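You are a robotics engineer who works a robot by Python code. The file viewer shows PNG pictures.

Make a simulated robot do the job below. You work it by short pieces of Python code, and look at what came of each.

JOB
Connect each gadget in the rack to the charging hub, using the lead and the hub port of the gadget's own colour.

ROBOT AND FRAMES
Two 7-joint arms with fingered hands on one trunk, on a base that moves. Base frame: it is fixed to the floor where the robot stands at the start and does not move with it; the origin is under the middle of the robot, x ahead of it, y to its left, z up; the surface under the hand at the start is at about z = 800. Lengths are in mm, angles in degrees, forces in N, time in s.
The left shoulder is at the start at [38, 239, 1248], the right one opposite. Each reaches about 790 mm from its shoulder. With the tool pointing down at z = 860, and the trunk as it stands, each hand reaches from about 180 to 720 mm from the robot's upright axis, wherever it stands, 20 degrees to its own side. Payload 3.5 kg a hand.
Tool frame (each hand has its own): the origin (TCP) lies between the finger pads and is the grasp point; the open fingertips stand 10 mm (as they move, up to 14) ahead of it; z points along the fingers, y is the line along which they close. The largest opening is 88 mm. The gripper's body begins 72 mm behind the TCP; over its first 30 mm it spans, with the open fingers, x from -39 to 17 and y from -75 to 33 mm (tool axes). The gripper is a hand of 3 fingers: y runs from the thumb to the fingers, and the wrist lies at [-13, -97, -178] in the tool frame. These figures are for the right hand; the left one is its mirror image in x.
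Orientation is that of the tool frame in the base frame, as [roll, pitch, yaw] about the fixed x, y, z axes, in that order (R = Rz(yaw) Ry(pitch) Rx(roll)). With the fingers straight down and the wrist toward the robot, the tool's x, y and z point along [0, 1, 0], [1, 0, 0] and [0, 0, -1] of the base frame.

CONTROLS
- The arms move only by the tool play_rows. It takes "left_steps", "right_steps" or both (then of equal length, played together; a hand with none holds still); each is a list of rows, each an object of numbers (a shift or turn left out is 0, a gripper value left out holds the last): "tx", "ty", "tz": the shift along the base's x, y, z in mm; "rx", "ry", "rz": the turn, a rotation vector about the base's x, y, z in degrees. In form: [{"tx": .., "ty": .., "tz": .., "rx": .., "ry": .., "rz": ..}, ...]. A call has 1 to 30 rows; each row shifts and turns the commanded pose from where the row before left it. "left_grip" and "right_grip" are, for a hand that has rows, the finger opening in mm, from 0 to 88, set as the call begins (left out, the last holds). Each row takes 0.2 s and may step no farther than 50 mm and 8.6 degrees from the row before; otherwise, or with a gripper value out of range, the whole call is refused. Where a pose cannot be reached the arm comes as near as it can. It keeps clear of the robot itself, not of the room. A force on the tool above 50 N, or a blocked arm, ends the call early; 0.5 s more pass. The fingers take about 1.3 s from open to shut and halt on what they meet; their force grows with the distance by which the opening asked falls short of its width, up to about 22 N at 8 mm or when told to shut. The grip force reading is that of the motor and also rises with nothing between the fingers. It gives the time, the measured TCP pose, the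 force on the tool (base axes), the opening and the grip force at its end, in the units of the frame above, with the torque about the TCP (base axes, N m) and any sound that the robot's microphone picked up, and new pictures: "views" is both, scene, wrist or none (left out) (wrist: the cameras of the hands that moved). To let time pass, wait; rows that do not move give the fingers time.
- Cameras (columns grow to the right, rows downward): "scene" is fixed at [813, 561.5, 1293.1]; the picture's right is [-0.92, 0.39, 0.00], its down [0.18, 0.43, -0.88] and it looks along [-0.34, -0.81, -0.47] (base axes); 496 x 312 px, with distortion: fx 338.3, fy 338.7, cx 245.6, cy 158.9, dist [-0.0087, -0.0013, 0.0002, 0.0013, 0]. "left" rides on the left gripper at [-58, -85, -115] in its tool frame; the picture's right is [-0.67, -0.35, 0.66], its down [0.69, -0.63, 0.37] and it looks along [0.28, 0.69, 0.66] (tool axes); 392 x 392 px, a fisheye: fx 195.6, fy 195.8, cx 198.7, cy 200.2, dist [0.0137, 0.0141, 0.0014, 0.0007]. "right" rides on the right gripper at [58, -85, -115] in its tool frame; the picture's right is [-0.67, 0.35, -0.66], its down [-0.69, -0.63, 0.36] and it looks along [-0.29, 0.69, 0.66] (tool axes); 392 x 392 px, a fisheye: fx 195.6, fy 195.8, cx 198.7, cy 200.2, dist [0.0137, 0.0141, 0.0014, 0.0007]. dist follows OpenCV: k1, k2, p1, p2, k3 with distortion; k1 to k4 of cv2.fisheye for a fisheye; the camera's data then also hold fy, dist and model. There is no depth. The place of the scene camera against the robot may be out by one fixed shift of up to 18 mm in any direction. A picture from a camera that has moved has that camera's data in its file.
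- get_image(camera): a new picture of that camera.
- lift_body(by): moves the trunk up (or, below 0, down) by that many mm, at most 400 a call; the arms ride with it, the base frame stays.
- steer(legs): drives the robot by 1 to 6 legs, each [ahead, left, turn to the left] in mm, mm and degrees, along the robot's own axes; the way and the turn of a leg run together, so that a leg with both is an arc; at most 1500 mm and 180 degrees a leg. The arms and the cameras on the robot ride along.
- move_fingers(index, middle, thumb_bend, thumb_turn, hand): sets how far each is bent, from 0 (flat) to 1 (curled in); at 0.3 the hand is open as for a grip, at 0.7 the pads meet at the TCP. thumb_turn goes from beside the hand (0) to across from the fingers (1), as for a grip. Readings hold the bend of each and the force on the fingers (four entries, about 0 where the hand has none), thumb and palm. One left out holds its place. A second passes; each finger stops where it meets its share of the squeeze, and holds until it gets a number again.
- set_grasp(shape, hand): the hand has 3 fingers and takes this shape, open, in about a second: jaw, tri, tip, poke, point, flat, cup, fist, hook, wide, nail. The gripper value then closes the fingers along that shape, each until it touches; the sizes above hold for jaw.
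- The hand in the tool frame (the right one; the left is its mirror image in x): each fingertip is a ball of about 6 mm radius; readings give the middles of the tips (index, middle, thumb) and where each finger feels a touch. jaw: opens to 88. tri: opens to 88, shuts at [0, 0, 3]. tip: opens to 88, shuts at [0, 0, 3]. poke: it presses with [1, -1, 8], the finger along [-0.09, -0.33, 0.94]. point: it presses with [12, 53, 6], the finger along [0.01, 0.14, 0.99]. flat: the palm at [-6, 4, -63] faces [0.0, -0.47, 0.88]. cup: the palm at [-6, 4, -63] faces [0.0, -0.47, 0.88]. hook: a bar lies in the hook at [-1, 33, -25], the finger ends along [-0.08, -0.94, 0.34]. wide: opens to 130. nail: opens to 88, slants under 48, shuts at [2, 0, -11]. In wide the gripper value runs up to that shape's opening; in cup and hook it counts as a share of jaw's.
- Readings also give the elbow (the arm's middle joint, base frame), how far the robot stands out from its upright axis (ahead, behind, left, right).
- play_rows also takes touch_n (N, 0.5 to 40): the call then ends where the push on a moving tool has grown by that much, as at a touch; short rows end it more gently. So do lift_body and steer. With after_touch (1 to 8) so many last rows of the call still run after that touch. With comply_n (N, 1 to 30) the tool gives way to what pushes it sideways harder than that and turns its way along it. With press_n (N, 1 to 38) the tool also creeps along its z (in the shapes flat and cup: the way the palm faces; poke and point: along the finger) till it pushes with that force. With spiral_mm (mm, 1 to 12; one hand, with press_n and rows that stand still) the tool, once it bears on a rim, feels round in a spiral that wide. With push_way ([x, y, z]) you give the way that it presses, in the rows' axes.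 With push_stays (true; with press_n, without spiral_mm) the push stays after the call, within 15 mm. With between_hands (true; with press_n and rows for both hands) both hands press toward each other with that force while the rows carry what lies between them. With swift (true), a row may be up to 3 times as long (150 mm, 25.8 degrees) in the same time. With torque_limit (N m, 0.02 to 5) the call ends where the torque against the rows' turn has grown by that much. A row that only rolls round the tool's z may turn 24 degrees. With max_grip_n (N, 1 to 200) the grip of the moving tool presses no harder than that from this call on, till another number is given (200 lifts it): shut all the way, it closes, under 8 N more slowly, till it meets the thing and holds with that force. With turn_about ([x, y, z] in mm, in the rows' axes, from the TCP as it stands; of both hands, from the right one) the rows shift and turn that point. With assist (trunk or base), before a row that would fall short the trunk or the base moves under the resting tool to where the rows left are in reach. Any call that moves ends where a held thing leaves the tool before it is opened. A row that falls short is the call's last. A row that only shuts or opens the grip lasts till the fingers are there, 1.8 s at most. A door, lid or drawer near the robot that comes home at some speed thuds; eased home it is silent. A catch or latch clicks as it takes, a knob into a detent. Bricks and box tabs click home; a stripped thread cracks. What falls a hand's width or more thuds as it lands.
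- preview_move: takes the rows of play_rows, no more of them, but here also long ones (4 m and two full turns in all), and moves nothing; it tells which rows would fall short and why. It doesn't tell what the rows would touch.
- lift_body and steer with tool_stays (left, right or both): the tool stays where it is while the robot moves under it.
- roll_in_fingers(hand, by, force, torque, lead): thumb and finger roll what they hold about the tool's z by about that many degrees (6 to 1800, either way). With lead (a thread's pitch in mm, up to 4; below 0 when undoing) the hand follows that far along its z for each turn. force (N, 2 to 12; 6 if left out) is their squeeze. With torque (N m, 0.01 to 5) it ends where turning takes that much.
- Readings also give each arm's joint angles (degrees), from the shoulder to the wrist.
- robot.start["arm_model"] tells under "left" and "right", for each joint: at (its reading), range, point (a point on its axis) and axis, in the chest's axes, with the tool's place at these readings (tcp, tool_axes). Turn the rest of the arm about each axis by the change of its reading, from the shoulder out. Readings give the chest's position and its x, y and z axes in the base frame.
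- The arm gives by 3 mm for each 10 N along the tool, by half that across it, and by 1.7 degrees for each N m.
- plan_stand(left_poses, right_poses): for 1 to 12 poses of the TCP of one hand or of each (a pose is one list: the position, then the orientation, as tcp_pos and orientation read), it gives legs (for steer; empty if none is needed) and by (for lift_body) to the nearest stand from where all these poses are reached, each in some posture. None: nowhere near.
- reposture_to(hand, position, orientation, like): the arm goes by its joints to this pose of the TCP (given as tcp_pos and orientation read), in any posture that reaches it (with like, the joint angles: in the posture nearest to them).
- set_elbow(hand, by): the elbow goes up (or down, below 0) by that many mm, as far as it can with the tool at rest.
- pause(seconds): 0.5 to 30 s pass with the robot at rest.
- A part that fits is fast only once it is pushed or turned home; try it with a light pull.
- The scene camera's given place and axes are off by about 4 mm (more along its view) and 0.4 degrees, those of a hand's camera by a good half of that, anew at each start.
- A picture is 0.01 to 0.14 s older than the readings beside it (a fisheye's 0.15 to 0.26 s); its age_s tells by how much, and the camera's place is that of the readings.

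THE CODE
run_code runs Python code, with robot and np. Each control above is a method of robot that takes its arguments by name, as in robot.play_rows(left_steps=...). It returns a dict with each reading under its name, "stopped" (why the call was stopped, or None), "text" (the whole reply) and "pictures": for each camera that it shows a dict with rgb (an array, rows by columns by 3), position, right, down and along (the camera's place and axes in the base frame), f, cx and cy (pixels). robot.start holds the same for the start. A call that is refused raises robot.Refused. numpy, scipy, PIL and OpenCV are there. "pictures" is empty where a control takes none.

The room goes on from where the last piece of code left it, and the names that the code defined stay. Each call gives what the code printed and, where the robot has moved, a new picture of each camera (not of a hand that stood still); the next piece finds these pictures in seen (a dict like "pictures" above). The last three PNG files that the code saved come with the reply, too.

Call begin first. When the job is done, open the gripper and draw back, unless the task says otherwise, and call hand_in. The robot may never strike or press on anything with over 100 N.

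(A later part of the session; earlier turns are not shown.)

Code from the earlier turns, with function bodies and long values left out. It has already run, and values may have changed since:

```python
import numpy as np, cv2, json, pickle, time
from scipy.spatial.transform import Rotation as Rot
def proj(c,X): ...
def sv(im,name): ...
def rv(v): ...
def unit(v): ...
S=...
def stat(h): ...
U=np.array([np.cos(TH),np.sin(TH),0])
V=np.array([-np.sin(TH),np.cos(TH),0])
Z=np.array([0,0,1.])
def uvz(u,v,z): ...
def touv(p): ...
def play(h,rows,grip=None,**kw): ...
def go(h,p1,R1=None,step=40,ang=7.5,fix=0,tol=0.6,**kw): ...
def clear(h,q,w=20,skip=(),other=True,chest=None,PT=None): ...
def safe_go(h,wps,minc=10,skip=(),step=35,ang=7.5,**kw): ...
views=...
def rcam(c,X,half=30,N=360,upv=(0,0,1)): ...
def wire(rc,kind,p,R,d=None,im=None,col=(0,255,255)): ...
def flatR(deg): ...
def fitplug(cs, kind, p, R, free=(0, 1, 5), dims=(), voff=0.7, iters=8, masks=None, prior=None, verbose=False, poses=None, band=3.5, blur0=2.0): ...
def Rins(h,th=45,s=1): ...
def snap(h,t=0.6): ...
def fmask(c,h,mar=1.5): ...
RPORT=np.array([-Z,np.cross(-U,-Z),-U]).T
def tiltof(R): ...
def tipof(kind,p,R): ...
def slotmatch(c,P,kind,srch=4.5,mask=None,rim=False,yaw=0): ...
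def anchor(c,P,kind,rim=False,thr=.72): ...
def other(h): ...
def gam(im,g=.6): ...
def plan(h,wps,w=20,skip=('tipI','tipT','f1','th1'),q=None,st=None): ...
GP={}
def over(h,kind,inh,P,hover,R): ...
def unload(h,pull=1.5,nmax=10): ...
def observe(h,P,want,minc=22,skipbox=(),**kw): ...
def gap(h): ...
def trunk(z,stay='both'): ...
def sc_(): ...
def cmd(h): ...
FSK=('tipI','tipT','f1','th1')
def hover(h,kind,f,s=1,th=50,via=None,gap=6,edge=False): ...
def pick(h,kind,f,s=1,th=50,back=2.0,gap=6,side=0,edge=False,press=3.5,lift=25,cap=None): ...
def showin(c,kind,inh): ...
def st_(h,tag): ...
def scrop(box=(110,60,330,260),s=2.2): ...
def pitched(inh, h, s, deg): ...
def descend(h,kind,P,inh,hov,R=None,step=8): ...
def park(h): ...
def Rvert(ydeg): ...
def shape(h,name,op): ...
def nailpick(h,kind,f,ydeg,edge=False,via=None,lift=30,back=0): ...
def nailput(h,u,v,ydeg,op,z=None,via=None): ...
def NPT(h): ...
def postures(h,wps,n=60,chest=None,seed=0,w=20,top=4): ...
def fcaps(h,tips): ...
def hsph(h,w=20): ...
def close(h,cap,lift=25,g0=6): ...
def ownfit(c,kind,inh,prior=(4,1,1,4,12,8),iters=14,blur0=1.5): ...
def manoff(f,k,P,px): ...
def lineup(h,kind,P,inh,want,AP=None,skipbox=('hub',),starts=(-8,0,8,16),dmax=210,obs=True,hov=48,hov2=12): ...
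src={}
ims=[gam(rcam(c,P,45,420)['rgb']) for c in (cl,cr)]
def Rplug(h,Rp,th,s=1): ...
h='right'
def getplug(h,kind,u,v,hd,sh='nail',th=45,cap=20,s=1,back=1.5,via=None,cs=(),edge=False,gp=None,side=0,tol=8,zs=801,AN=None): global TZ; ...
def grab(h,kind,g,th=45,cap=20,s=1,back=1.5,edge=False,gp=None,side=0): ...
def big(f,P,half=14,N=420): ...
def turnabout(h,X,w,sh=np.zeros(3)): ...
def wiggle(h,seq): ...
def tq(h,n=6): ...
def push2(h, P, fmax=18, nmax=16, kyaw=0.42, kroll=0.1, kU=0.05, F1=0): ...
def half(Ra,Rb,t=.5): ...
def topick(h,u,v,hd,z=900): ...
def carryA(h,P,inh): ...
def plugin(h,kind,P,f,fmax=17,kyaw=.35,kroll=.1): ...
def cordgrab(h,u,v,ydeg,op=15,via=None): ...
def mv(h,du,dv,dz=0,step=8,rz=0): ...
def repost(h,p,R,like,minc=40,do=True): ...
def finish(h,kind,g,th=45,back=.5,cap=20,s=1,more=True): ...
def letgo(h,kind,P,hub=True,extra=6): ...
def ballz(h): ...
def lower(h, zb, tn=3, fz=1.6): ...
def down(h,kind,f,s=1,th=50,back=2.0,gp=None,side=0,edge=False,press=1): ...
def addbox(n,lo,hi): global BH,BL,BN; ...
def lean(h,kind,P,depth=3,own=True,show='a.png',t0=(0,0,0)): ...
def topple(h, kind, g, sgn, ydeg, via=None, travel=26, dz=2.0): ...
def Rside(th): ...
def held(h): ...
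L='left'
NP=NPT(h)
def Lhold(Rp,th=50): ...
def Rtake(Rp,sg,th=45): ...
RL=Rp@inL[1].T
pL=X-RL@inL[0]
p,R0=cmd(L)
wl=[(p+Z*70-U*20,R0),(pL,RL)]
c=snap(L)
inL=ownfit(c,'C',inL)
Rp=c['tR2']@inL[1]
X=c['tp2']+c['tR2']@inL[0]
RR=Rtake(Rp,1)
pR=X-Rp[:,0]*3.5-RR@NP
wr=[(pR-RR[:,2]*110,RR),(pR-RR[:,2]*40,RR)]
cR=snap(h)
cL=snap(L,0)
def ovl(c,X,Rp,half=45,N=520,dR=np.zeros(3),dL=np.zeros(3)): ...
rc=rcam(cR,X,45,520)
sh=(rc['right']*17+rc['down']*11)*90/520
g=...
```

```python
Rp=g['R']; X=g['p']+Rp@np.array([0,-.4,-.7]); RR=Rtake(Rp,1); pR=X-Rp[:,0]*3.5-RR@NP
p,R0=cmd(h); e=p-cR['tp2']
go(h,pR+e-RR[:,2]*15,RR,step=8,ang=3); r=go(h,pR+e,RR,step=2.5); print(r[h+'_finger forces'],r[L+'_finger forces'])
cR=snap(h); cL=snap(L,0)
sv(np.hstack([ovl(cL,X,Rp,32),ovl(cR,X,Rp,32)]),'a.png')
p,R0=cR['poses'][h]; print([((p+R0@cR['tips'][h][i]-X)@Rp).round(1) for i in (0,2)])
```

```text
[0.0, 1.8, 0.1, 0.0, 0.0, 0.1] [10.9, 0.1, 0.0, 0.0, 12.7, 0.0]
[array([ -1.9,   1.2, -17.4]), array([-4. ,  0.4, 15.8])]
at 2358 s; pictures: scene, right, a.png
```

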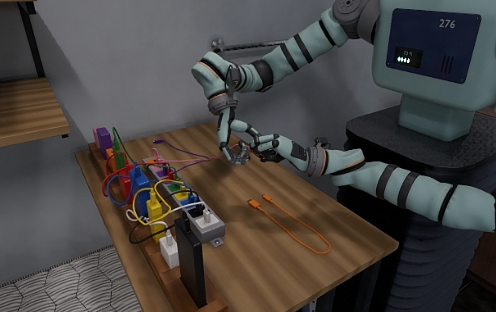

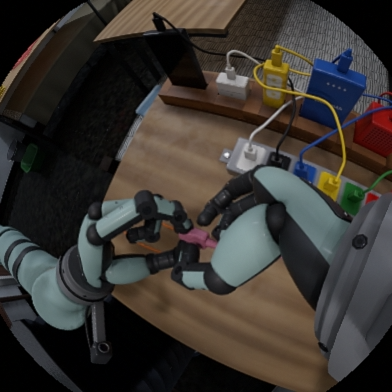

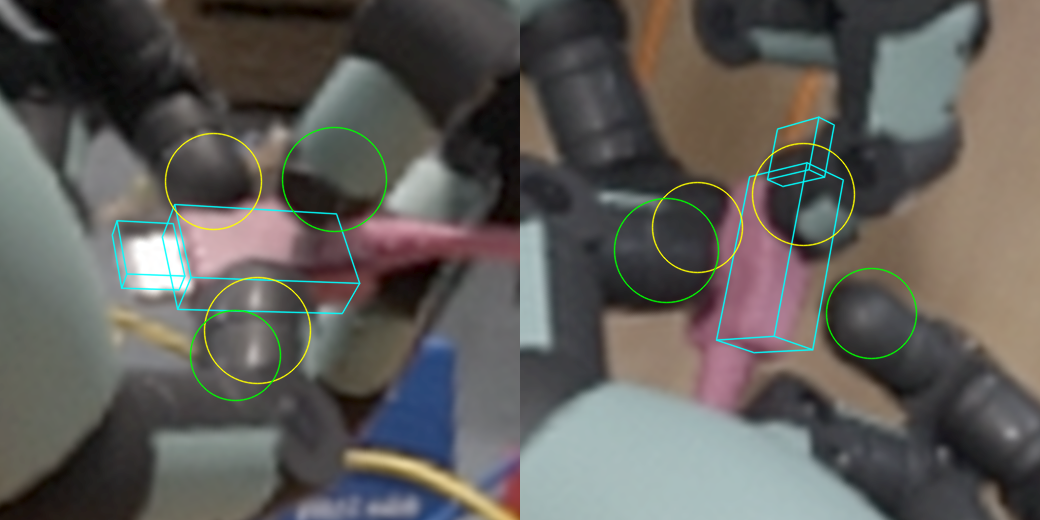

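```python
d=Rp[:,2]*1.5-Rp[:,1]*.6; play(h,[dict(tx=d[0],ty=d[1],tz=d[2])])
play(h,[{'tx':0}]*6,grip=0,max_grip_n=6); st_(h,'closed'); print(S.r[h+'_finger forces'],S.r.get('right_touch'))
assert 13.5<gap(h)<22 and held(h)
play(h,[{'tx':0}]*3,grip=0,max_grip_n=14); st_(h,'tight')
play(L,[{'tx':0}]*5,grip=20); st_(h,'left open')
p,R0=cmd(L); go(L,p-R0[:,2]*25,step=5); go(L,p-R0[:,2]*60,step=10); st_(h,'left away')
cR=snap(h); cL=snap(L,0); inh=(RR.T@(X-pR),RR.T@Rp); t=cR['tips'][h]; inh[0][1]=(t[0][1]+t[2][1])/2
P0,T0=cR['tp2'],cR['tR2']
g=fitplug([cL,cR],'C',P0+T0@inh[0],T0@inh[1],free=range(6),masks=[fmask(cL,h,.3),fmask(cR,h,.3)],voff=[1.2,.3],iters=16,prior=(3,3,1.5,6,8,12),band=2.5,blur0=2)
inh=(T0.T@(g['p']-P0),T0.T@g['R']); print(inh[0].round(1),inh[1].round(2),t[[0,2]],((P0+T0@(t[0]+t[2])/2-g['p'])@g['R']).round(1),g['off'].round(1)); sv(gam(g['im'],.8),'p.png')
```

```text
closed gap 17.2 ff 6.5 3.4 Fz -0.4 ballz [155.3, 166.9] 
[6.5, 0.0, 0.0, 0.0, 3.4, 0.0] [[2.8, 3.1, -7.5], None, [1.0, -6.1, -11.7]]
  tight gap 16.6 ff 14.2 11.1 Fz 0.0 ballz [155.9, 166.4] 
  left open gap 15.2 ff 12.3 12.3 Fz 0.5 ballz [156.3, 167.3] 
  left away gap 15.4 ff 12.1 12.0 Fz 0.2 ballz [157.2, 167.3] 
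[ 3.3 -2.2 -8.3] [[ 0.7  -0.69 -0.17]
 [-0.09  0.15 -0.98]
 [ 0.7   0.71  0.05]] [[  4.3   6.  -10. ]
 [  2.5  -9.4 -12.5]] [-2.1 -2.1 -0.7] [[-1.4 -0.4]
 [-0.1  0.1]]
at 2367 s; pictures: scene, right, left, p.png
```

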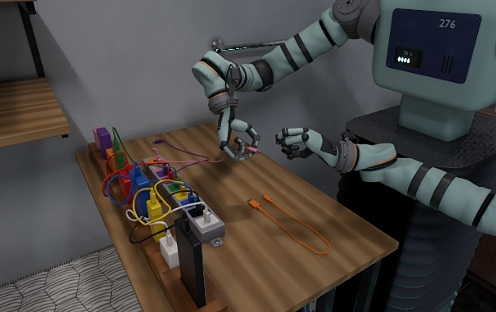

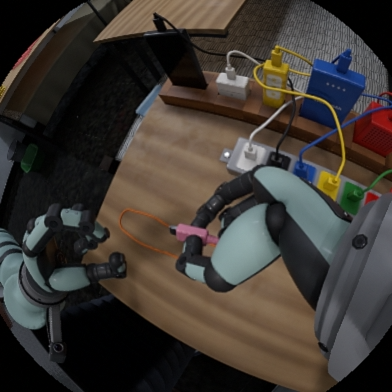

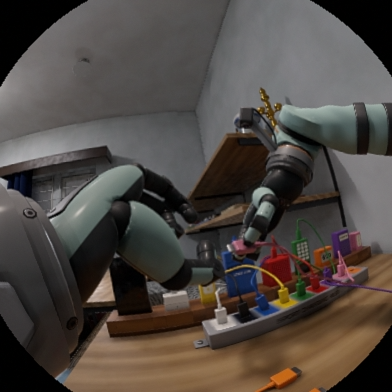

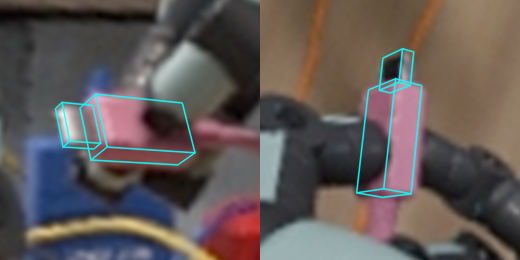

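```python
code='''
def Rside(th): return rv([0,0,-90])@Rins('right',th)
def sideR(inh):
    best=None
    for Rt in (RPORT,RPORT@rv([180,0,0])):
        R=Rt@inh[1].T; a=Rot.from_matrix(R@Rside(45).T).magnitude()
        if best is None or a<best[0]: best=(a,R)
    return best[1]
def calib(h,kind,inh,bg=None,prior=(2,2,1.5,6,8,8),blur0=1.5):
    cR=snap(h); cL=dict(snap(other(h),0)); P0,T0=cR['tp2'],cR['tR2']; t=cR['tips'][h]
    if bg is not None: cL['bg']=bg['rgb']
    cL['poses']=dict(cL['poses']); cL['poses'][h]=(P0,T0)
    g=fitplug([cL,cR],kind,P0+T0@inh[0],T0@inh[1],free=range(6),masks=[fmask(cL,h,.3),fmask(cR,h,.3)],voff=[1.3,.2],iters=16,prior=prior,band=2.5,blur0=blur0)
    new=(T0.T@(g['p']-P0),T0.T@g['R'])
    print('inh',new[0].round(1),'turn',Rot.from_matrix(inh[1].T@new[1]).as_rotvec(degrees=True).round(1),'balls',[((P0+T0@t[i]-g['p'])@g['R']).round(1).tolist() for i in(0,2)],'off',g['off'].round(1).tolist(),g['sc'],'sd',g['sd'].round(1))
    X=g['p']+g['R'][:,0]*2; ims=[]; rw=[]
    for c,of in zip((cL,cR),g['off']):
        rc=rcam(c,X,24,300); rc['rgb']=gam(rc['rgb'],.7); rw.append(rc['rgb']); ims.append(wire(rc,kind,g['p']+of[0]*rc['right']+of[1]*rc['down'],g['R']))
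    sv(np.hstack(rw+ims),'p.png'); return new
'''
open('lib49.py','w').write(code); exec(code)
shape(L,'tip',9); print(park(L))
Rs=sideR(inh); Ri=rv([0,0,90])@Rs; p,R0=cmd(h); X=uvz(600,-260,990)
wps=[(uvz(560,-200,1000),half(R0,Ri)),(X+Z*45-Ri@inh[0],Ri)]
plan(h,wps); assert safe_go(h,wps,minc=25,step=15,ang=5); print(held(h))
S.el=(-0.1,0.2); print(observe(L,X-Z*22,unit(-U*.55+V*.83+Z*.05),dmax=170))
bg=snap(L); mv(h,0,0,-45,step=10)
inh=calib(h,'C',inh,bg)
```

```text
True
[  38   45  -13  110   98 -105   40] 0.5 (123.0, 'f2', 'hub') el [ 303. -424. 1040.]
[ 25  38   6 114  89 -87 -45] 0.0 (138.1, 'fore1.00', 'bar') el [ 253. -412.  989.]
every row is in reach
True
view left True of 60 D 111 dir [-0.49  0.85  0.19] tcp [ 486. -296.  949.] (66.9, 'cam', 'o:f2')
True
inh [ 3.5 -2.1 -8.9] turn [ 6.5  3.2 -0.9] balls [[-1.0, -0.6, -6.8], [-3.2, -1.3, 8.2]] off [[-0.0, -0.4], [0.0, 0.0]] [26.5 16.5] sd [0.4 0.6 0.5 2.4 1.5 1.1]
at 2389 s; pictures: scene, right, left, p.png
```

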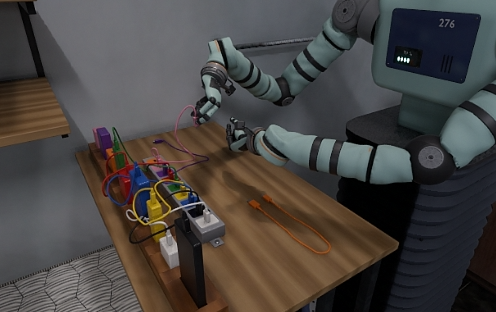

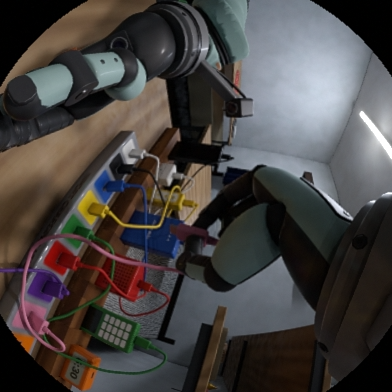

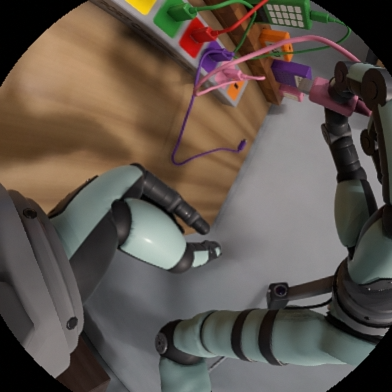

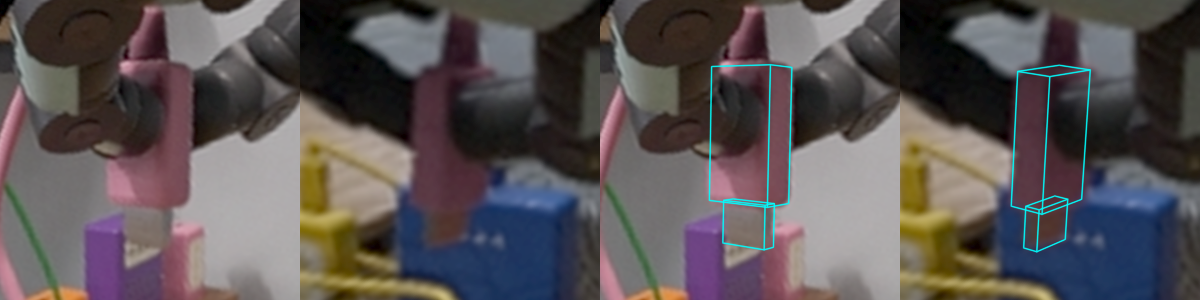

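```python
play(h,[{'tx':0}]*5,grip=0,max_grip_n=22); st_(h,'tight')
inh=calib(h,'C',inh,bg,blur0=.7)
P=GP['pink']; Rs=sideR(inh); print(Rot.from_matrix(Rs@Rside(45).T).as_rotvec(degrees=True).round(1))
for hv in (60,-12):
    p=over(h,'C',inh,P,hv,Rs); print(robot.plan_stand(right_poses=[[float(x) for x in np.r_[p,Rot.from_matrix(Rs).as_euler('xyz',degrees=True)]]]).get('text'))
```

```text
tight gap 13.3 ff 19.6 19.5 Fz 0.4 ballz [191.8, 193.5] 
inh [ 2.6 -2.3 -8.6] turn [ 1.4 -6.6  0.6] balls [[-1.4, -1.6, -6.9], [-2.4, -1.6, 6.7]] off [[0.0, -0.7], [0.0, 0.0]] [25.7 21.2] sd [0.4 0.5 0.4 1.8 1.  0.7]
[ 0.9 -8.4 -0.8]
legs: [[75.0, -150.0, 0.0]]
by: -100.0
legs: [[75.0, -150.0, 0.0]]
by: -100.0
at 2391 s; pictures: scene, p.png
```

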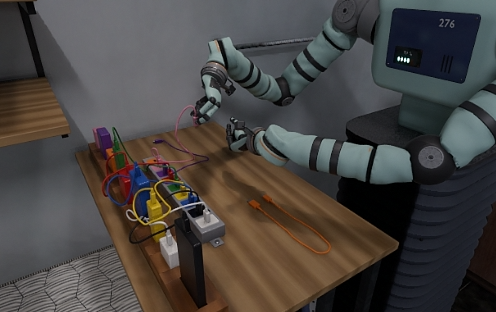

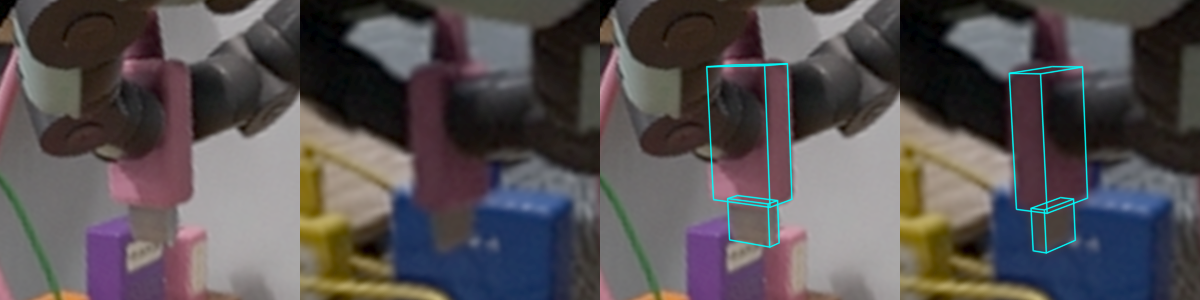

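```python
def held(h): return gap(h)>12.3 and S.r[h+'_finger forces'][0]>1
print(park(L)); mv(h,20,-40,60,step=12)
trunk(1075); print(S.r['chest axes'],S.r['stands out'],S.r['trunk travel left (down, up)']); stat(h); stat(L)
print(clear(h,S.r[h+'_joint angles'],8),clear(L,S.r[L+'_joint angles'],8))
p,R0=cmd(h)
wps=[(uvz(640,-400,1060),half(R0,Rs)),(uvz(690,-520,1060),Rs),(over(h,'C',inh,P,80,Rs),Rs),(over(h,'C',inh,P,-12,Rs),Rs)]
plan(h,wps)
```

```text
True
trunk None [122.5, 21.1, 1071.9]
[[0.9566, 0.1663, -0.2393], [-0.1711, 0.9853, 0.0005], [0.2359, 0.0405, 0.9709]] [551.0, 264.0, 516.0, 560.0] [-151.0, 304.0]
right p [ 668.5 -186.  1048.6] o [173.   45.  176.2] F [ 0.1  0.  -0.3] w 1.1 g 22.0 q [ 44  61  13 114 112 -95 -28] el [ 402 -420  965] stop None
left p [ 502.   255.2 1040.7] o [179.9  -0.1  99.8] F [-0.2 -0.2  0.1] w 11.2 g 0.1 q [ 111   79  -65  132  115 -105  113] el [ 278  507 1188] stop None
(109.4, 'fore1.00', 'bar') (226.0, 'f2', 'blackP')
[ 40  68  13 117  83 -97   5] 0.0 (80.3, 'fore1.00', 'bar') el [ 301. -501.  988.]
[  57   66   -5   94   56 -109   29] 0.0 (78.1, 'fore1.00', 'bar') el [ 354. -476. 1012.]
[ 64  62 -15  60  40 -72   9] 0.0 (67.9, 'f2', 'shelf') el [ 385. -453. 1015.]
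[ 57  58 -17  58  32 -62  14] 0.0 (9.6, 'th3', 'purpleG') el [ 373. -450.  977.]
every row is in reach
at 2400 s; pictures: scene, right, left
```

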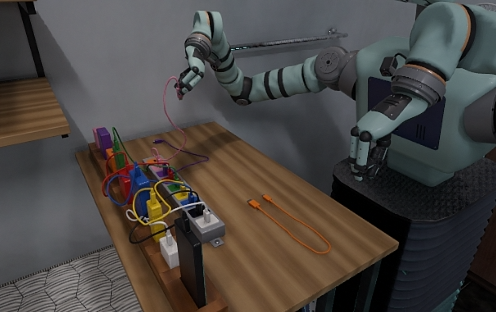

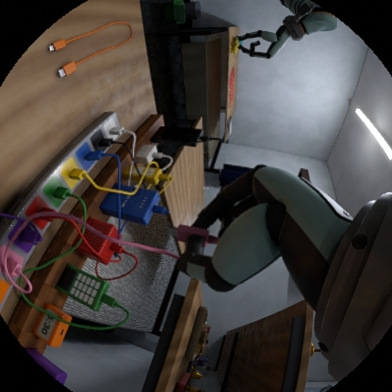

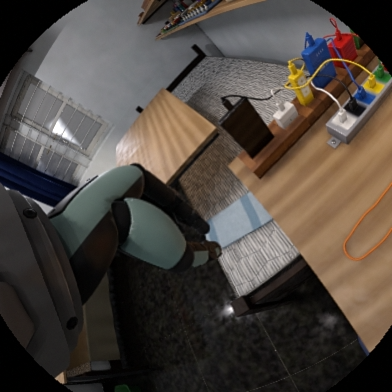

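```python
ok=safe_go(h,wps[:3],minc=25,step=14,ang=4); print(ok,held(h)); st_(h,'up')
c=snap(h); inh2=ownfit(c,'C',inh,prior=(.7,.7,.5,2,2,8)); ca=c
rc=rcam(c,P,40,400); im=gam(rc['rgb'],.7).copy(); uv=proj(rc,P); cv2.drawMarker(im,(int(uv[0]),int(uv[1])),(0,255,0),0,7)
sv(np.hstack([im,cv2.resize(showin(c,'C',inh2),(800,400))]),'a.png'); sv(scrop((60,40,300,240),3.5),'b.png')
print(anchor(c,P,'C')[1])
```

```text
True True
  up gap 14.4 ff 21.5 21.4 Fz 0.0 ballz [188.1, 188.2] 
in-hand change [ 0.2 -0.4 -0.3] [-0.7  1.5 -7. ] [12.3]
(1.4, 0.98)
at 2408 s; pictures: scene, right, a.png, b.png
```

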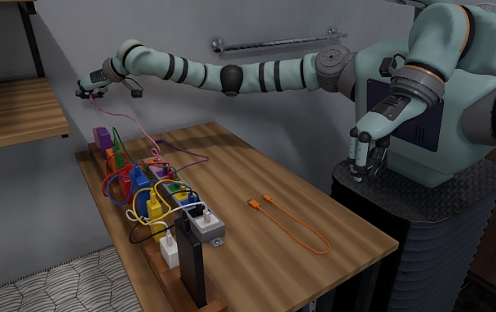

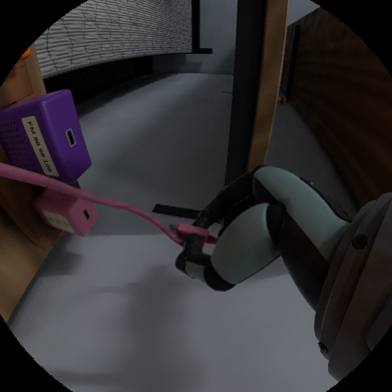

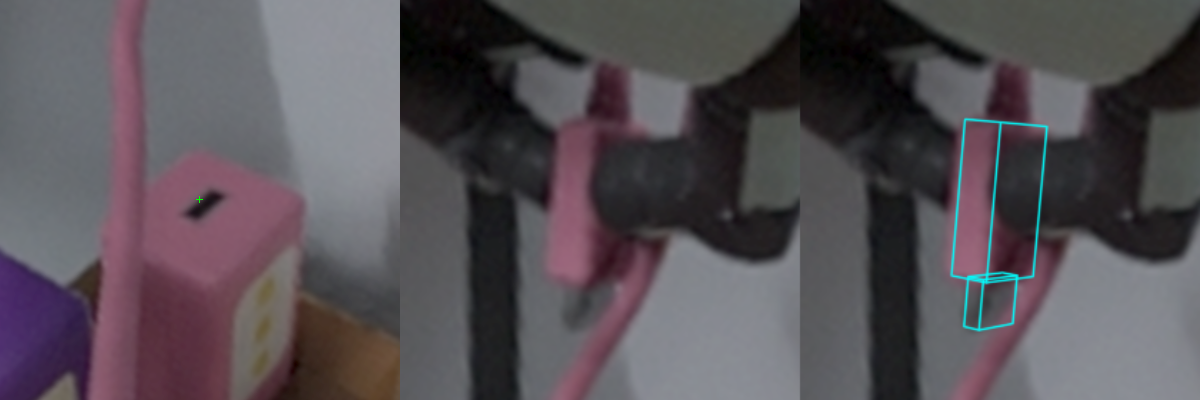

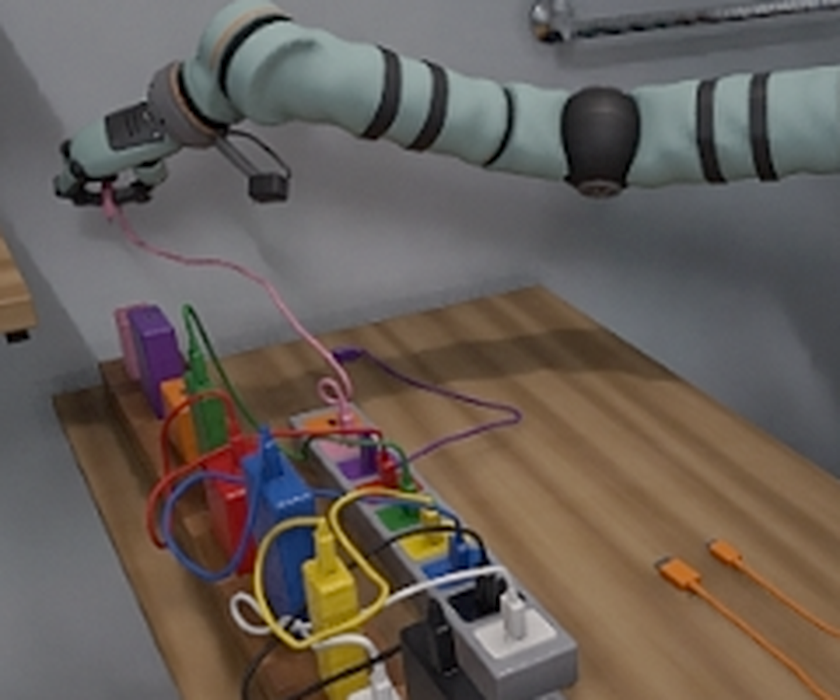

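```python
print(src['triport'][1]); print(src['slotmatch'][1])
inh=inh2; Rs=sideR(inh); views=[ca]
for d in ((-55,-30,70),(-20,-45,55),(35,10,60),(0,0,40)):
    tgt=over(h,'C',inh,P+U*d[0]+V*d[1],d[2],Rs)
    if safe_go(h,[(tgt,Rs)],minc=15,step=12,ang=3): views.append(snap(h))
ims=[]
for c in views:
    rc=rcam(c,P,22,240); im=gam(rc['rgb'],.7).copy(); uv=proj(rc,P); cv2.drawMarker(im,(int(uv[0]),int(uv[1])),(0,255,0),0,7); ims.append(im); print(touv(unit(c['position']-P)),anchor(c,P,'C')[1])
sv(np.hstack(ims),'a.png'); print(held(h))
```

```text
Traceback (most recent call last):
  File "code278", line 1, in <module>
    print(src['triport'][1]); print(src['slotmatch'][1])
          ~~~^^^^^^^^^^^
KeyError: 'triport'
at 2408 s; pictures: none, as the robot has not moved
```

```python
print(src['slotmatch'][1])
inh=inh2; Rs=sideR(inh); views=[ca]
for d in ((-55,-30,70),(-20,-45,55),(35,10,60),(0,0,40)):
    tgt=over(h,'C',inh,P+U*d[0]+V*d[1],d[2],Rs)
    if safe_go(h,[(tgt,Rs)],minc=15,step=12,ang=3): views.append(snap(h))
ims=[]
for c in views:
    rc=rcam(c,P,22,240); im=gam(rc['rgb'],.7).copy(); uv=proj(rc,P); cv2.drawMarker(im,(int(uv[0]),int(uv[1])),(0,255,0),0,7); ims.append(im); print(touv(unit(c['position']-P)),anchor(c,P,'C')[1])
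sv(np.hstack(ims),'a.png'); print(held(h))
```

```text
(P, kind, cs, rim=False, thr=0.75, maxd=330, its=3)
[-0.45  0.61  0.65] (1.4, 0.98)
[-0.72  0.46  0.52] (1.1, 0.98)
[-0.68  0.47  0.56] (1.0, 0.97)
[-0.29  0.79  0.54] (2.4, 0.98)
[-0.52  0.74  0.43] (1.8, 0.97)
True
at 2416 s; pictures: scene, right, a.png
```

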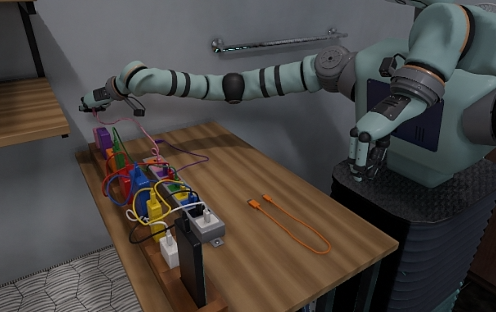

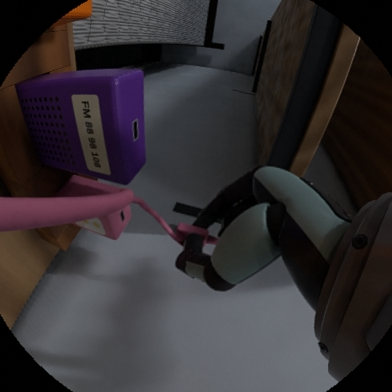

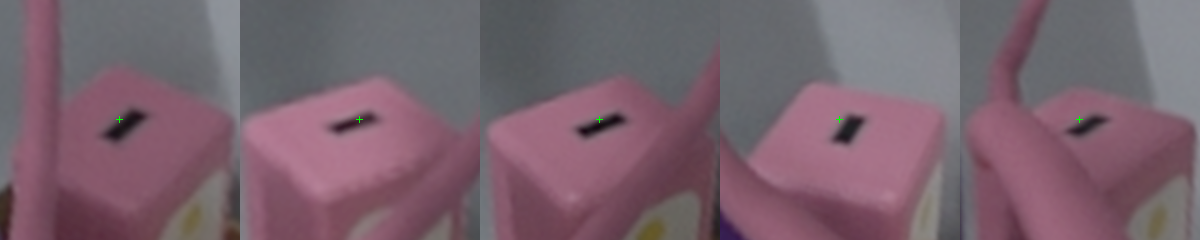

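```python
def triv(views,P,kind):
    A=np.zeros((3,3)); b=np.zeros(3); ls=[]
    for c in views:
        m=slotmatch(c,P,kind)
        if m is None or m[1]<.8: continue
        q=P+m[0]; d=unit(q-c['position']); M=np.eye(3)-np.outer(d,d); A+=M; b+=M@q; ls.append((M,q))
    X=np.linalg.solve(A+np.eye(3)*.03,b+P*.03); print('port',touv(X).round(1),'res',[round(float(np.linalg.norm(M@(X-q))),1) for M,q in ls]); return X
print(touv(P)); Pn=triv(views,P,'C'); Pp=triv(views,GP['purple'],'C'); print(touv(GP['purple']))
P=Pn
descend(h,'C',P,inh,18,R=Rs); c=snap(h)
rc=rcam(c,P+Z*15,45,600); im=gam(rc['rgb'],.7).copy(); uv=proj(rc,P); cv2.drawMarker(im,(int(uv[0]),int(uv[1])),(0,255,0),0,7)
sv(im,'a.png'); sv(scrop((60,60,240,220),4),'b.png')
```

```text
[ 767.17 -598.35  891.04]
port [ 764.8 -596.7  891.5] res [0.4, 0.9, 0.4, 0.8, 0.6]
port [ 764.5 -523.2  911.8] res [0.4, 0.6, 0.2, 0.8, 0.5]
[ 767.29 -524.79  910.92]
at 2419 s; pictures: scene, right, a.png, b.png
```

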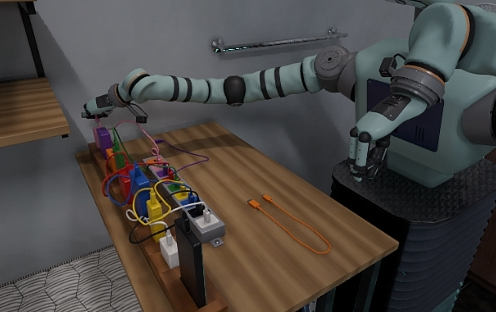

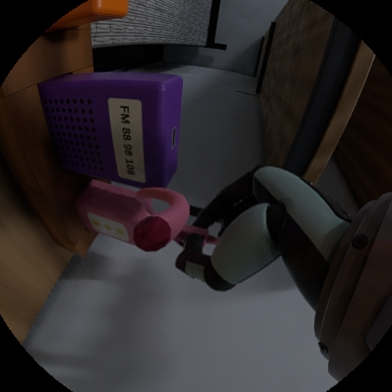

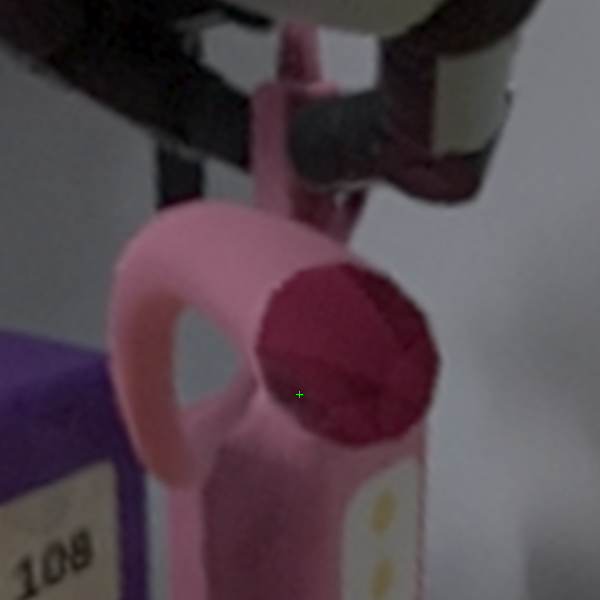

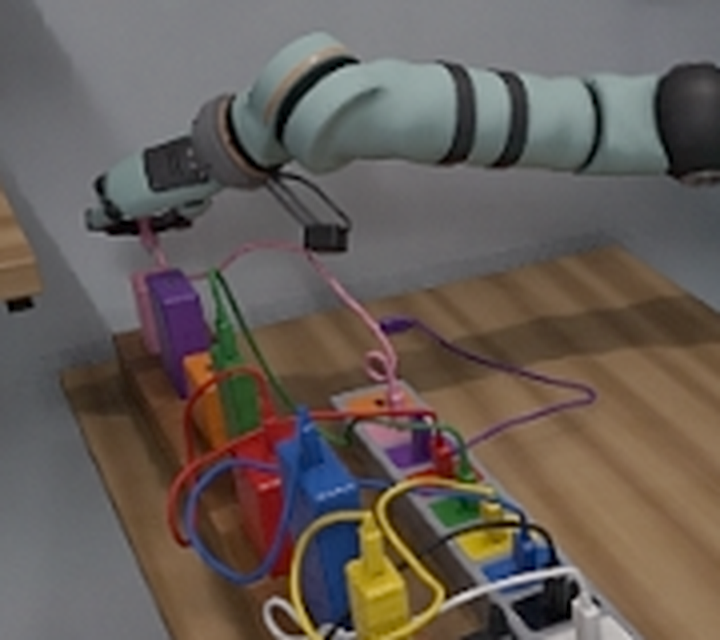

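```python
GP['pink']=Pn; GP['purple']=Pp
def tipat(u,v,z): return uvz(u,v,z)-Rs@tipof('C',*inh)
wps=[(tipat(764,-600,985),Rs),(tipat(680,-625,985),Rs),(tipat(640,-630,930),Rs),(tipat(640,-630,850),Rs)]
plan(h,wps); print(safe_go(h,wps,minc=20,step=12),held(h))
sv(scrop((70,60,270,220),4),'b.png')
```

```text
[ 65  62 -15  63  35 -75   9] 0.5 (56.5, 'th3', 'purpleG') el [ 386. -454. 1012.]
[ 43  74  -4  84  46 -81  15] 0.0 (61.8, 'fore0.75', 'bar') el [ 304. -507. 1006.]
[ 26  75   3  92  42 -76  22] 0.0 (56.4, 'fore0.75', 'bar') el [ 253. -522.  989.]
[ 23  69  -1  90  30 -68  25] 0.0 (55.5, 'cam', 'table') el [ 246. -511.  951.]
every row is in reach
True True
at 2425 s; pictures: scene, right, b.png
```

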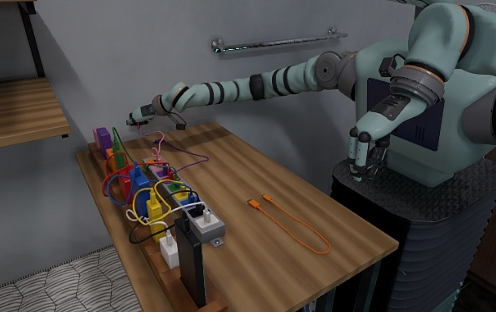

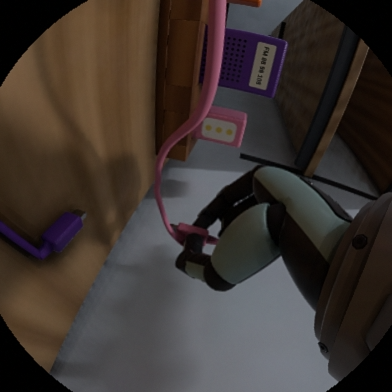

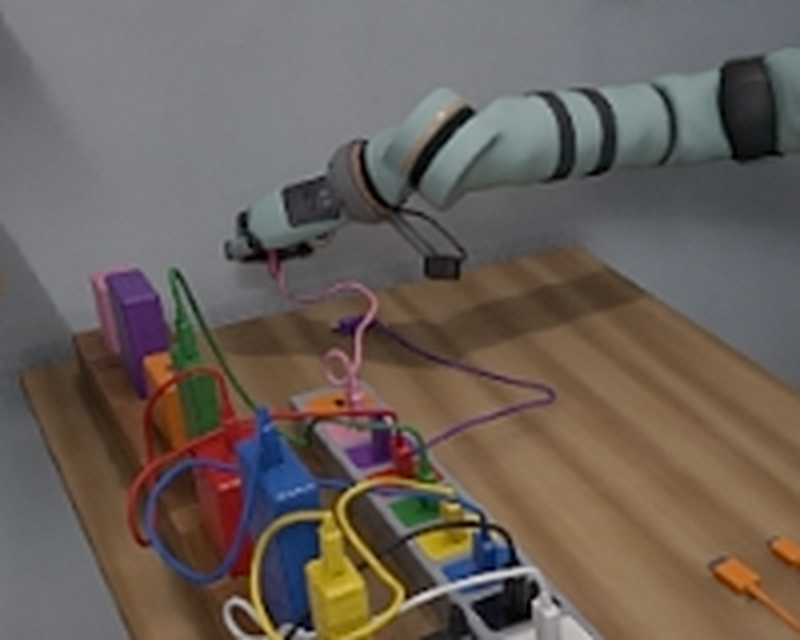

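```python
c=snap(h); inh=ownfit(c,'C',inh,prior=(.7,.7,.5,2,2,8)); Rs=sideR(inh)
wps=[(tipat(680,-605,898),Rs),(tipat(730,-598,898),Rs),(tipat(764.8,-596.7,898),Rs)]
plan(h,wps); print(safe_go(h,wps,minc=12,step=8,skip=FSK),held(h),S.r[h+'_ft_force'])
c=snap(h)
rc=rcam(c,P+Z*15,45,600); im=gam(rc['rgb'],.7).copy(); uv=proj(rc,P); cv2.drawMarker(im,(int(uv[0]),int(uv[1])),(0,255,0),0,7)
sv(im,'a.png'); sv(scrop((60,60,240,220),4),'b.png')
```

```text
in-hand change [ 0.1 -0.4 -0.2] [ 0.   0.6 -0.7] [19.3]
[ 36  68  -7  86  34 -77  22] 0.0 (46.8, 'f2', 'pinkG') el [ 292. -499.  964.]
[ 49  62 -13  73  30 -73  18] 0.0 (30.2, 'f3', 'purpleG') el [ 341. -472.  965.]
[ 57  58 -17  61  27 -67  14] 0.0 (21.5, 'th3', 'purpleG') el [ 375. -449.  974.]
every row is in reach
True True [0.7, -0.1, 0.0]
at 2431 s; pictures: scene, right, a.png, b.png
```

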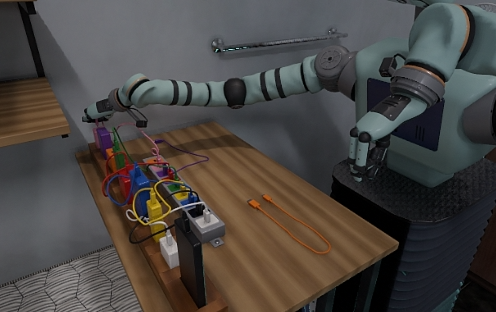

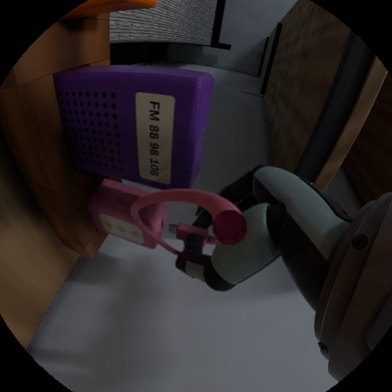

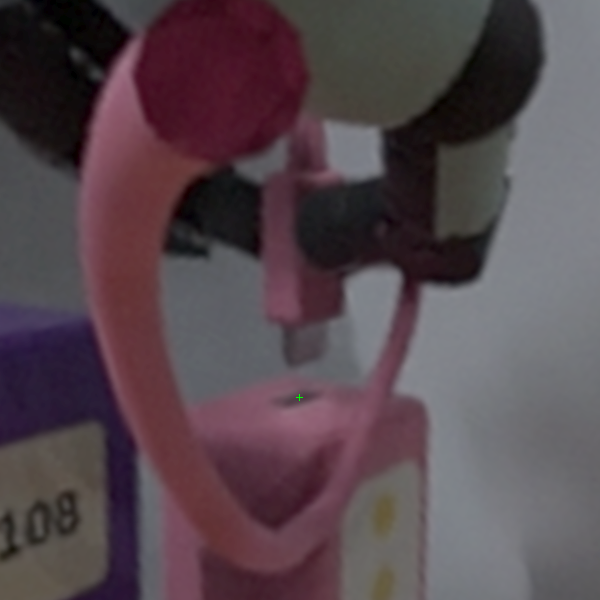

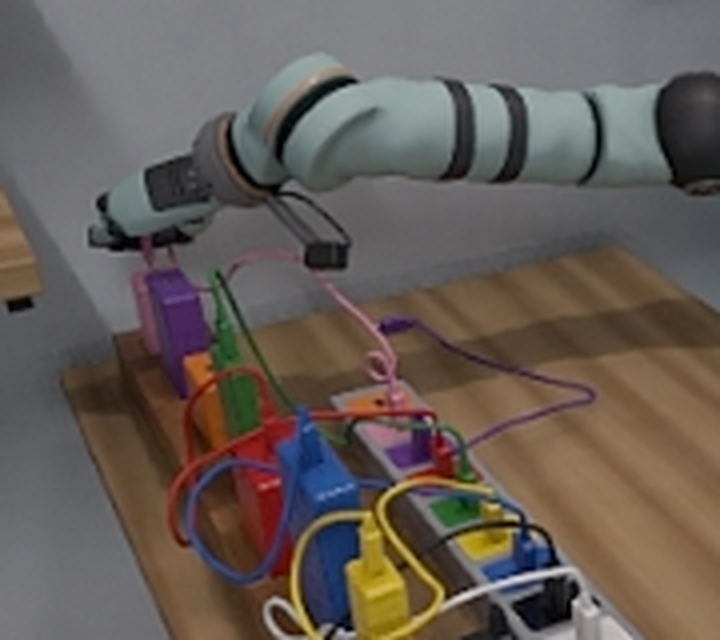

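```python
code='''
def ownmeas(h,kind,P,inh,prior=(.7,.7,.5,2,2,6),N=480):
    c=snap(h); m=slotmatch(c,P,kind); new=ownfit(c,kind,inh,prior=prior,blur0=1)
    d=m[0] if (m is not None and m[1]>.65) else np.zeros(3)
    p=c['tp2']+c['tR2']@new[0]; R=c['tR2']@new[1]; tip=tipof(kind,p,R)
    f=dict(p=p-d,R=R,e=touv(tip-d-P),tilt=tiltof(R),hand=(c['tp2']-d,c['tR2']),inh=new,c=c)
    print('tip-port',f['e'].round(1),'raw',touv(tip-P).round(1),'tilt',f['tilt'].round(1),'anchor',m and (touv(m[0]).round(1),round(m[1],2)),'view right',touv(rcam(c,P,5,8)['right']).round(2))
    rc=rcam(c,P+d+Z*14,24,N); rc['rgb']=gam(rc['rgb'],.65); im=wire(rc,kind,p,R).copy(); uv=proj(rc,P+d); cv2.drawMarker(im,(int(uv[0]),int(uv[1])),(0,255,0),0,9)
    sv(np.hstack([rc['rgb'],im]),'m.png'); return f
'''
open('lib50.py','w').write(code); exec(code)
f=ownmeas(h,'C',P,inh); print(S.r['right_fingertips'])
```

```text
in-hand change [0.3 0.2 0.2] [ 1.3  0.3 -0.6] [6.4]
tip-port [ 0.7 -2.9  4.9] raw [ 0.8 -2.8  4.9] tilt [ 0.9  0.3 -1.2] anchor (array([ 0.1,  0.1, -0. ]), 0.87) view right [-0.81 -0.58  0.  ]
[[3.5, 4.7, -10.1], [-6.2, -2.0, -50.0], [2.2, -9.7, -11.8]]
at 2431 s; pictures: scene, m.png
```

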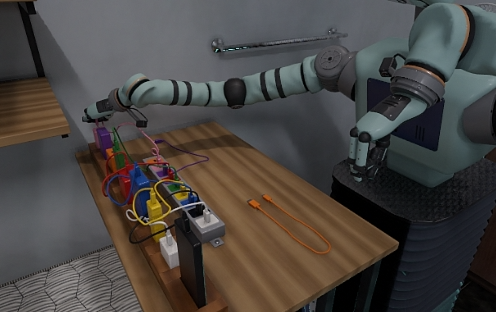

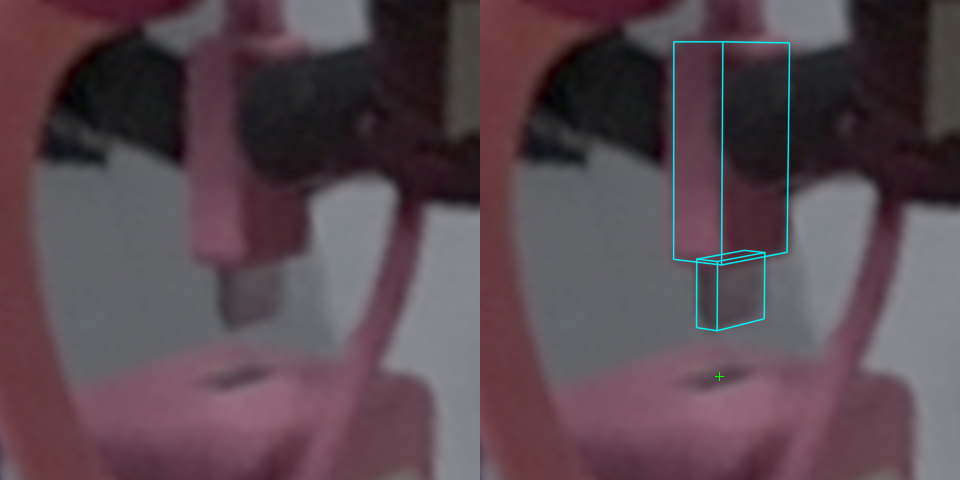

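```python
es=[f['e'].copy()]; tot=np.zeros(3); inh=f['inh']
for d in (np.array([-0.7,2.9,2.0]),np.array([0,0,-2.0])):
    mv(h,*d,step=3); tot+=d; f=ownmeas(h,'C',P,inh); es.append(f['e']-tot)
print(np.round(es,1), 'now', (np.mean(es,0)+tot).round(1)); en=np.mean(es,0)+tot
```

```text
in-hand change [ 0.1 -0.   0. ] [0.8 0.1 0.4] [7.1]
tip-port [-0.1  0.5  6.5] raw [0.6 0.5 7.9] tilt [ 0.4  0.  -2. ] anchor (array([0.7, 0. , 1.4]), 0.87) view right [-0.82 -0.57  0.  ]
in-hand change [ 0.  0. -0.] [0.8 0.1 0.1] [6.7]
tip-port [-0.3  1.3  4.8] raw [-0.5  1.1  5.2] tilt [ 0.7  0.1 -1.9] anchor (array([-0.2, -0.3,  0.4]), 0.88) view right [-0.82 -0.58  0.  ]
[[ 0.7 -2.9  4.9]
 [ 0.6 -2.4  4.5]
 [ 0.4 -1.6  4.8]] now [-0.1  0.6  4.7]
at 2434 s; pictures: scene, right, m.png
```

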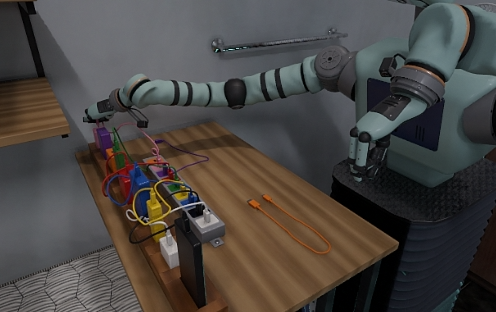

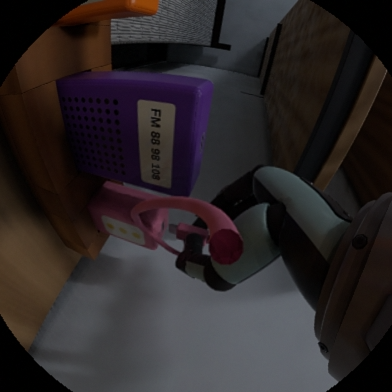

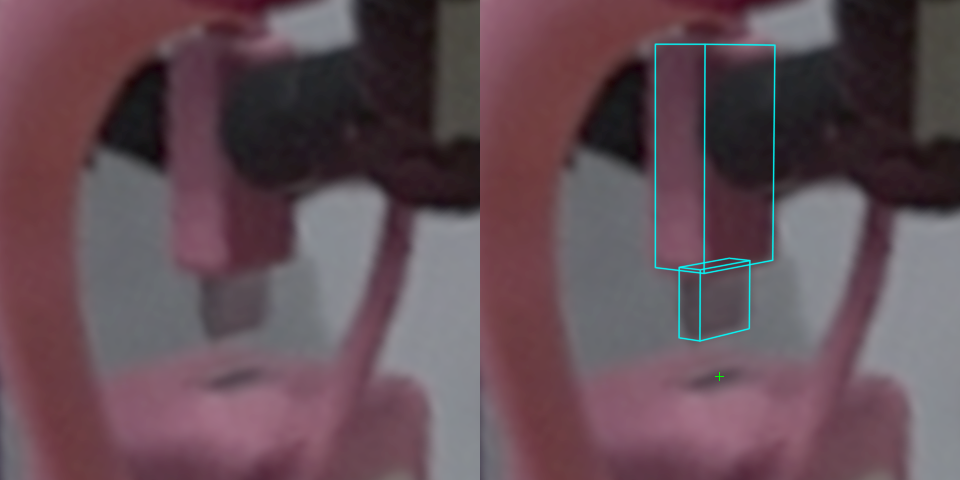

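```python
s_=open('lib36.py').read().replace("w=(-Z*kyaw+U*kroll)*d*sg","w=(-Z*kyaw+S.fw*kroll)*d*sg").replace("+U*kU*d-Z","+S.fw*kU*d-Z"); open('lib51.py','w').write(s_); exec(s_); S.fw=-V
f['e']=np.array([-0.15,0.7,4.7])
ok=plugin(h,'C',P,f,kyaw=.25,kroll=.25,fmax=13); print(ok, S.r.get('right_touch'),S.r['right_finger forces'])
c=snap(h); sv(gam(rcam(c,P+Z*12,26,520)['rgb'],.65),'a.png')
```

```text
1.5:-1(0,1)g22,w14 0.5:-0(-0,2)g22,w14 -0.5:1(1,2)g22,w14 -1.5:2(1,2)g22,w14 -2.5:2(0,1)g22,w14 -3.5:2(1,-0)g23,w14 -4.5:6(1,1)g23,w14
1:5(2,1)T-40,w14 2:6(3,0)T10,w14 3:9(1,1)T-20,w12
False [[3.1, 2.9, -10.0], None, [1.6, -5.2, -11.6]] [23.8, 0.1, 0.0, 0.0, 21.6, 0.0]
at 2443 s; pictures: scene, right, a.png
```

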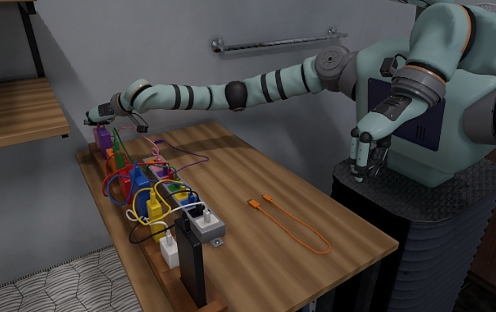

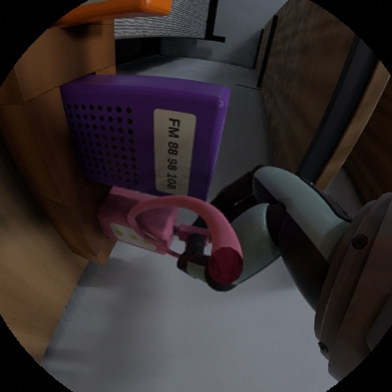

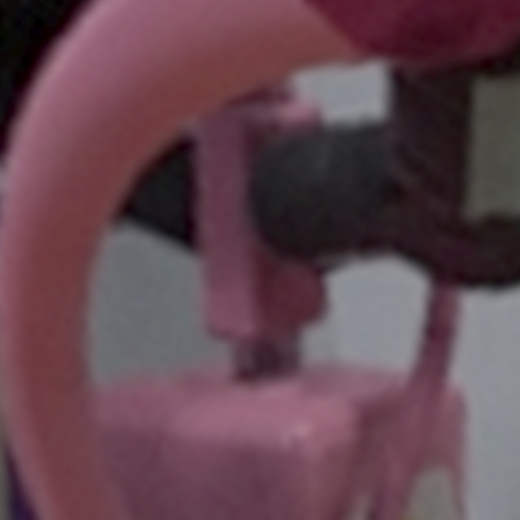

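```python
def held(h): return gap(h)>10.5 and S.r[h+'_finger forces'][0]>1 and S.r.get(h+'_width',1)>-5
turnabout(h,P-Z*3,S.fw*2,U*.5)
ok=push2(h,P,fmax=14,nmax=9,kyaw=.25,kroll=.25,kU=.04,F1=9); print(ok)
c=snap(h); sv(gam(rcam(c,P+Z*12,26,520)['rgb'],.65),'a.png')
```

```text
1:8(1,2)T0,w14 2:9(2,-0)T0,w14 3:9(0,1)T-10,w14 4:10(2,1)T60,w14 5:13(2,1)T30,w14 6:13(1,2)T40,w14 7:13(1,3)T50,w15 8:13(0,4)T10,w14 9:12(2,3)T20,w14
False
at 2450 s; pictures: scene, right, a.png
```

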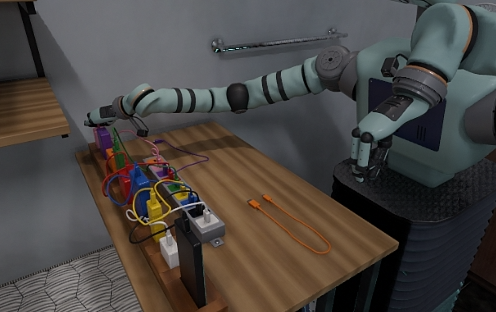

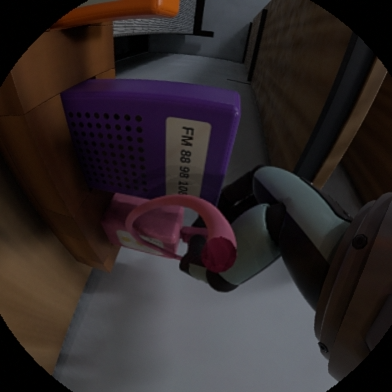

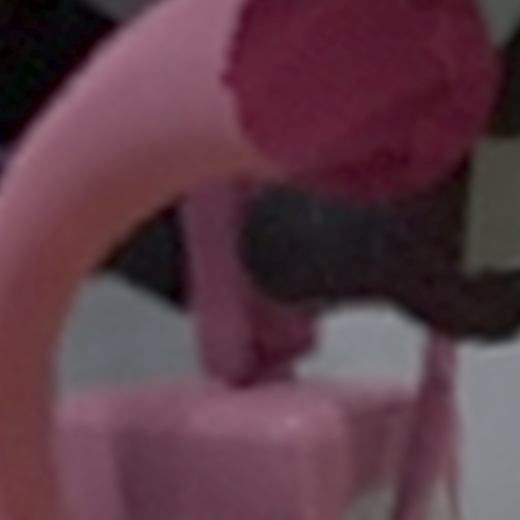

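```python
print(S.r.get('right_touch'),S.r['right_finger forces'],S.r['right_fingertips'])
play(h,[dict(tz=1,rz=.8)]*4+[{'tx':0}]); unload(h,pull=-2.0)
c=snap(h); a=gam(rcam(c,P+Z*12,26,450)['rgb'],.65)
play(h,[{'tx':0}]*5,grip=12); st_(h,'open'); mv(h,0,0,3,step=2)
c=snap(h); sv(np.hstack([a,gam(rcam(c,P+Z*12,26,450)['rgb'],.65)]),'a.png')
p,R0=c['poses'][h]; print([(touv(p+R0@t-P)).round(1) for t in c['tips'][h]])
```

```text
[[1.6, 2.8, -8.9], None, [2.2, -5.8, -10.7]] [23.9, 0.1, 0.0, 0.0, 21.2, 0.0] [[3.2, 6.5, -10.5], [-6.2, -2.0, -50.0], [-0.3, -7.8, -13.4]]
unload 5.6 3.7 3.1 0.5
  open gap 26.3 ff 0.0 0.1 Fz 0.1 ballz [105.9, 102.5] 
[array([13. , -0.4, 17.9]), array([-8.2, 20. , 39.8]), array([-13.2,   1.5,  14.5])]
at 2458 s; pictures: scene, right, a.png
```

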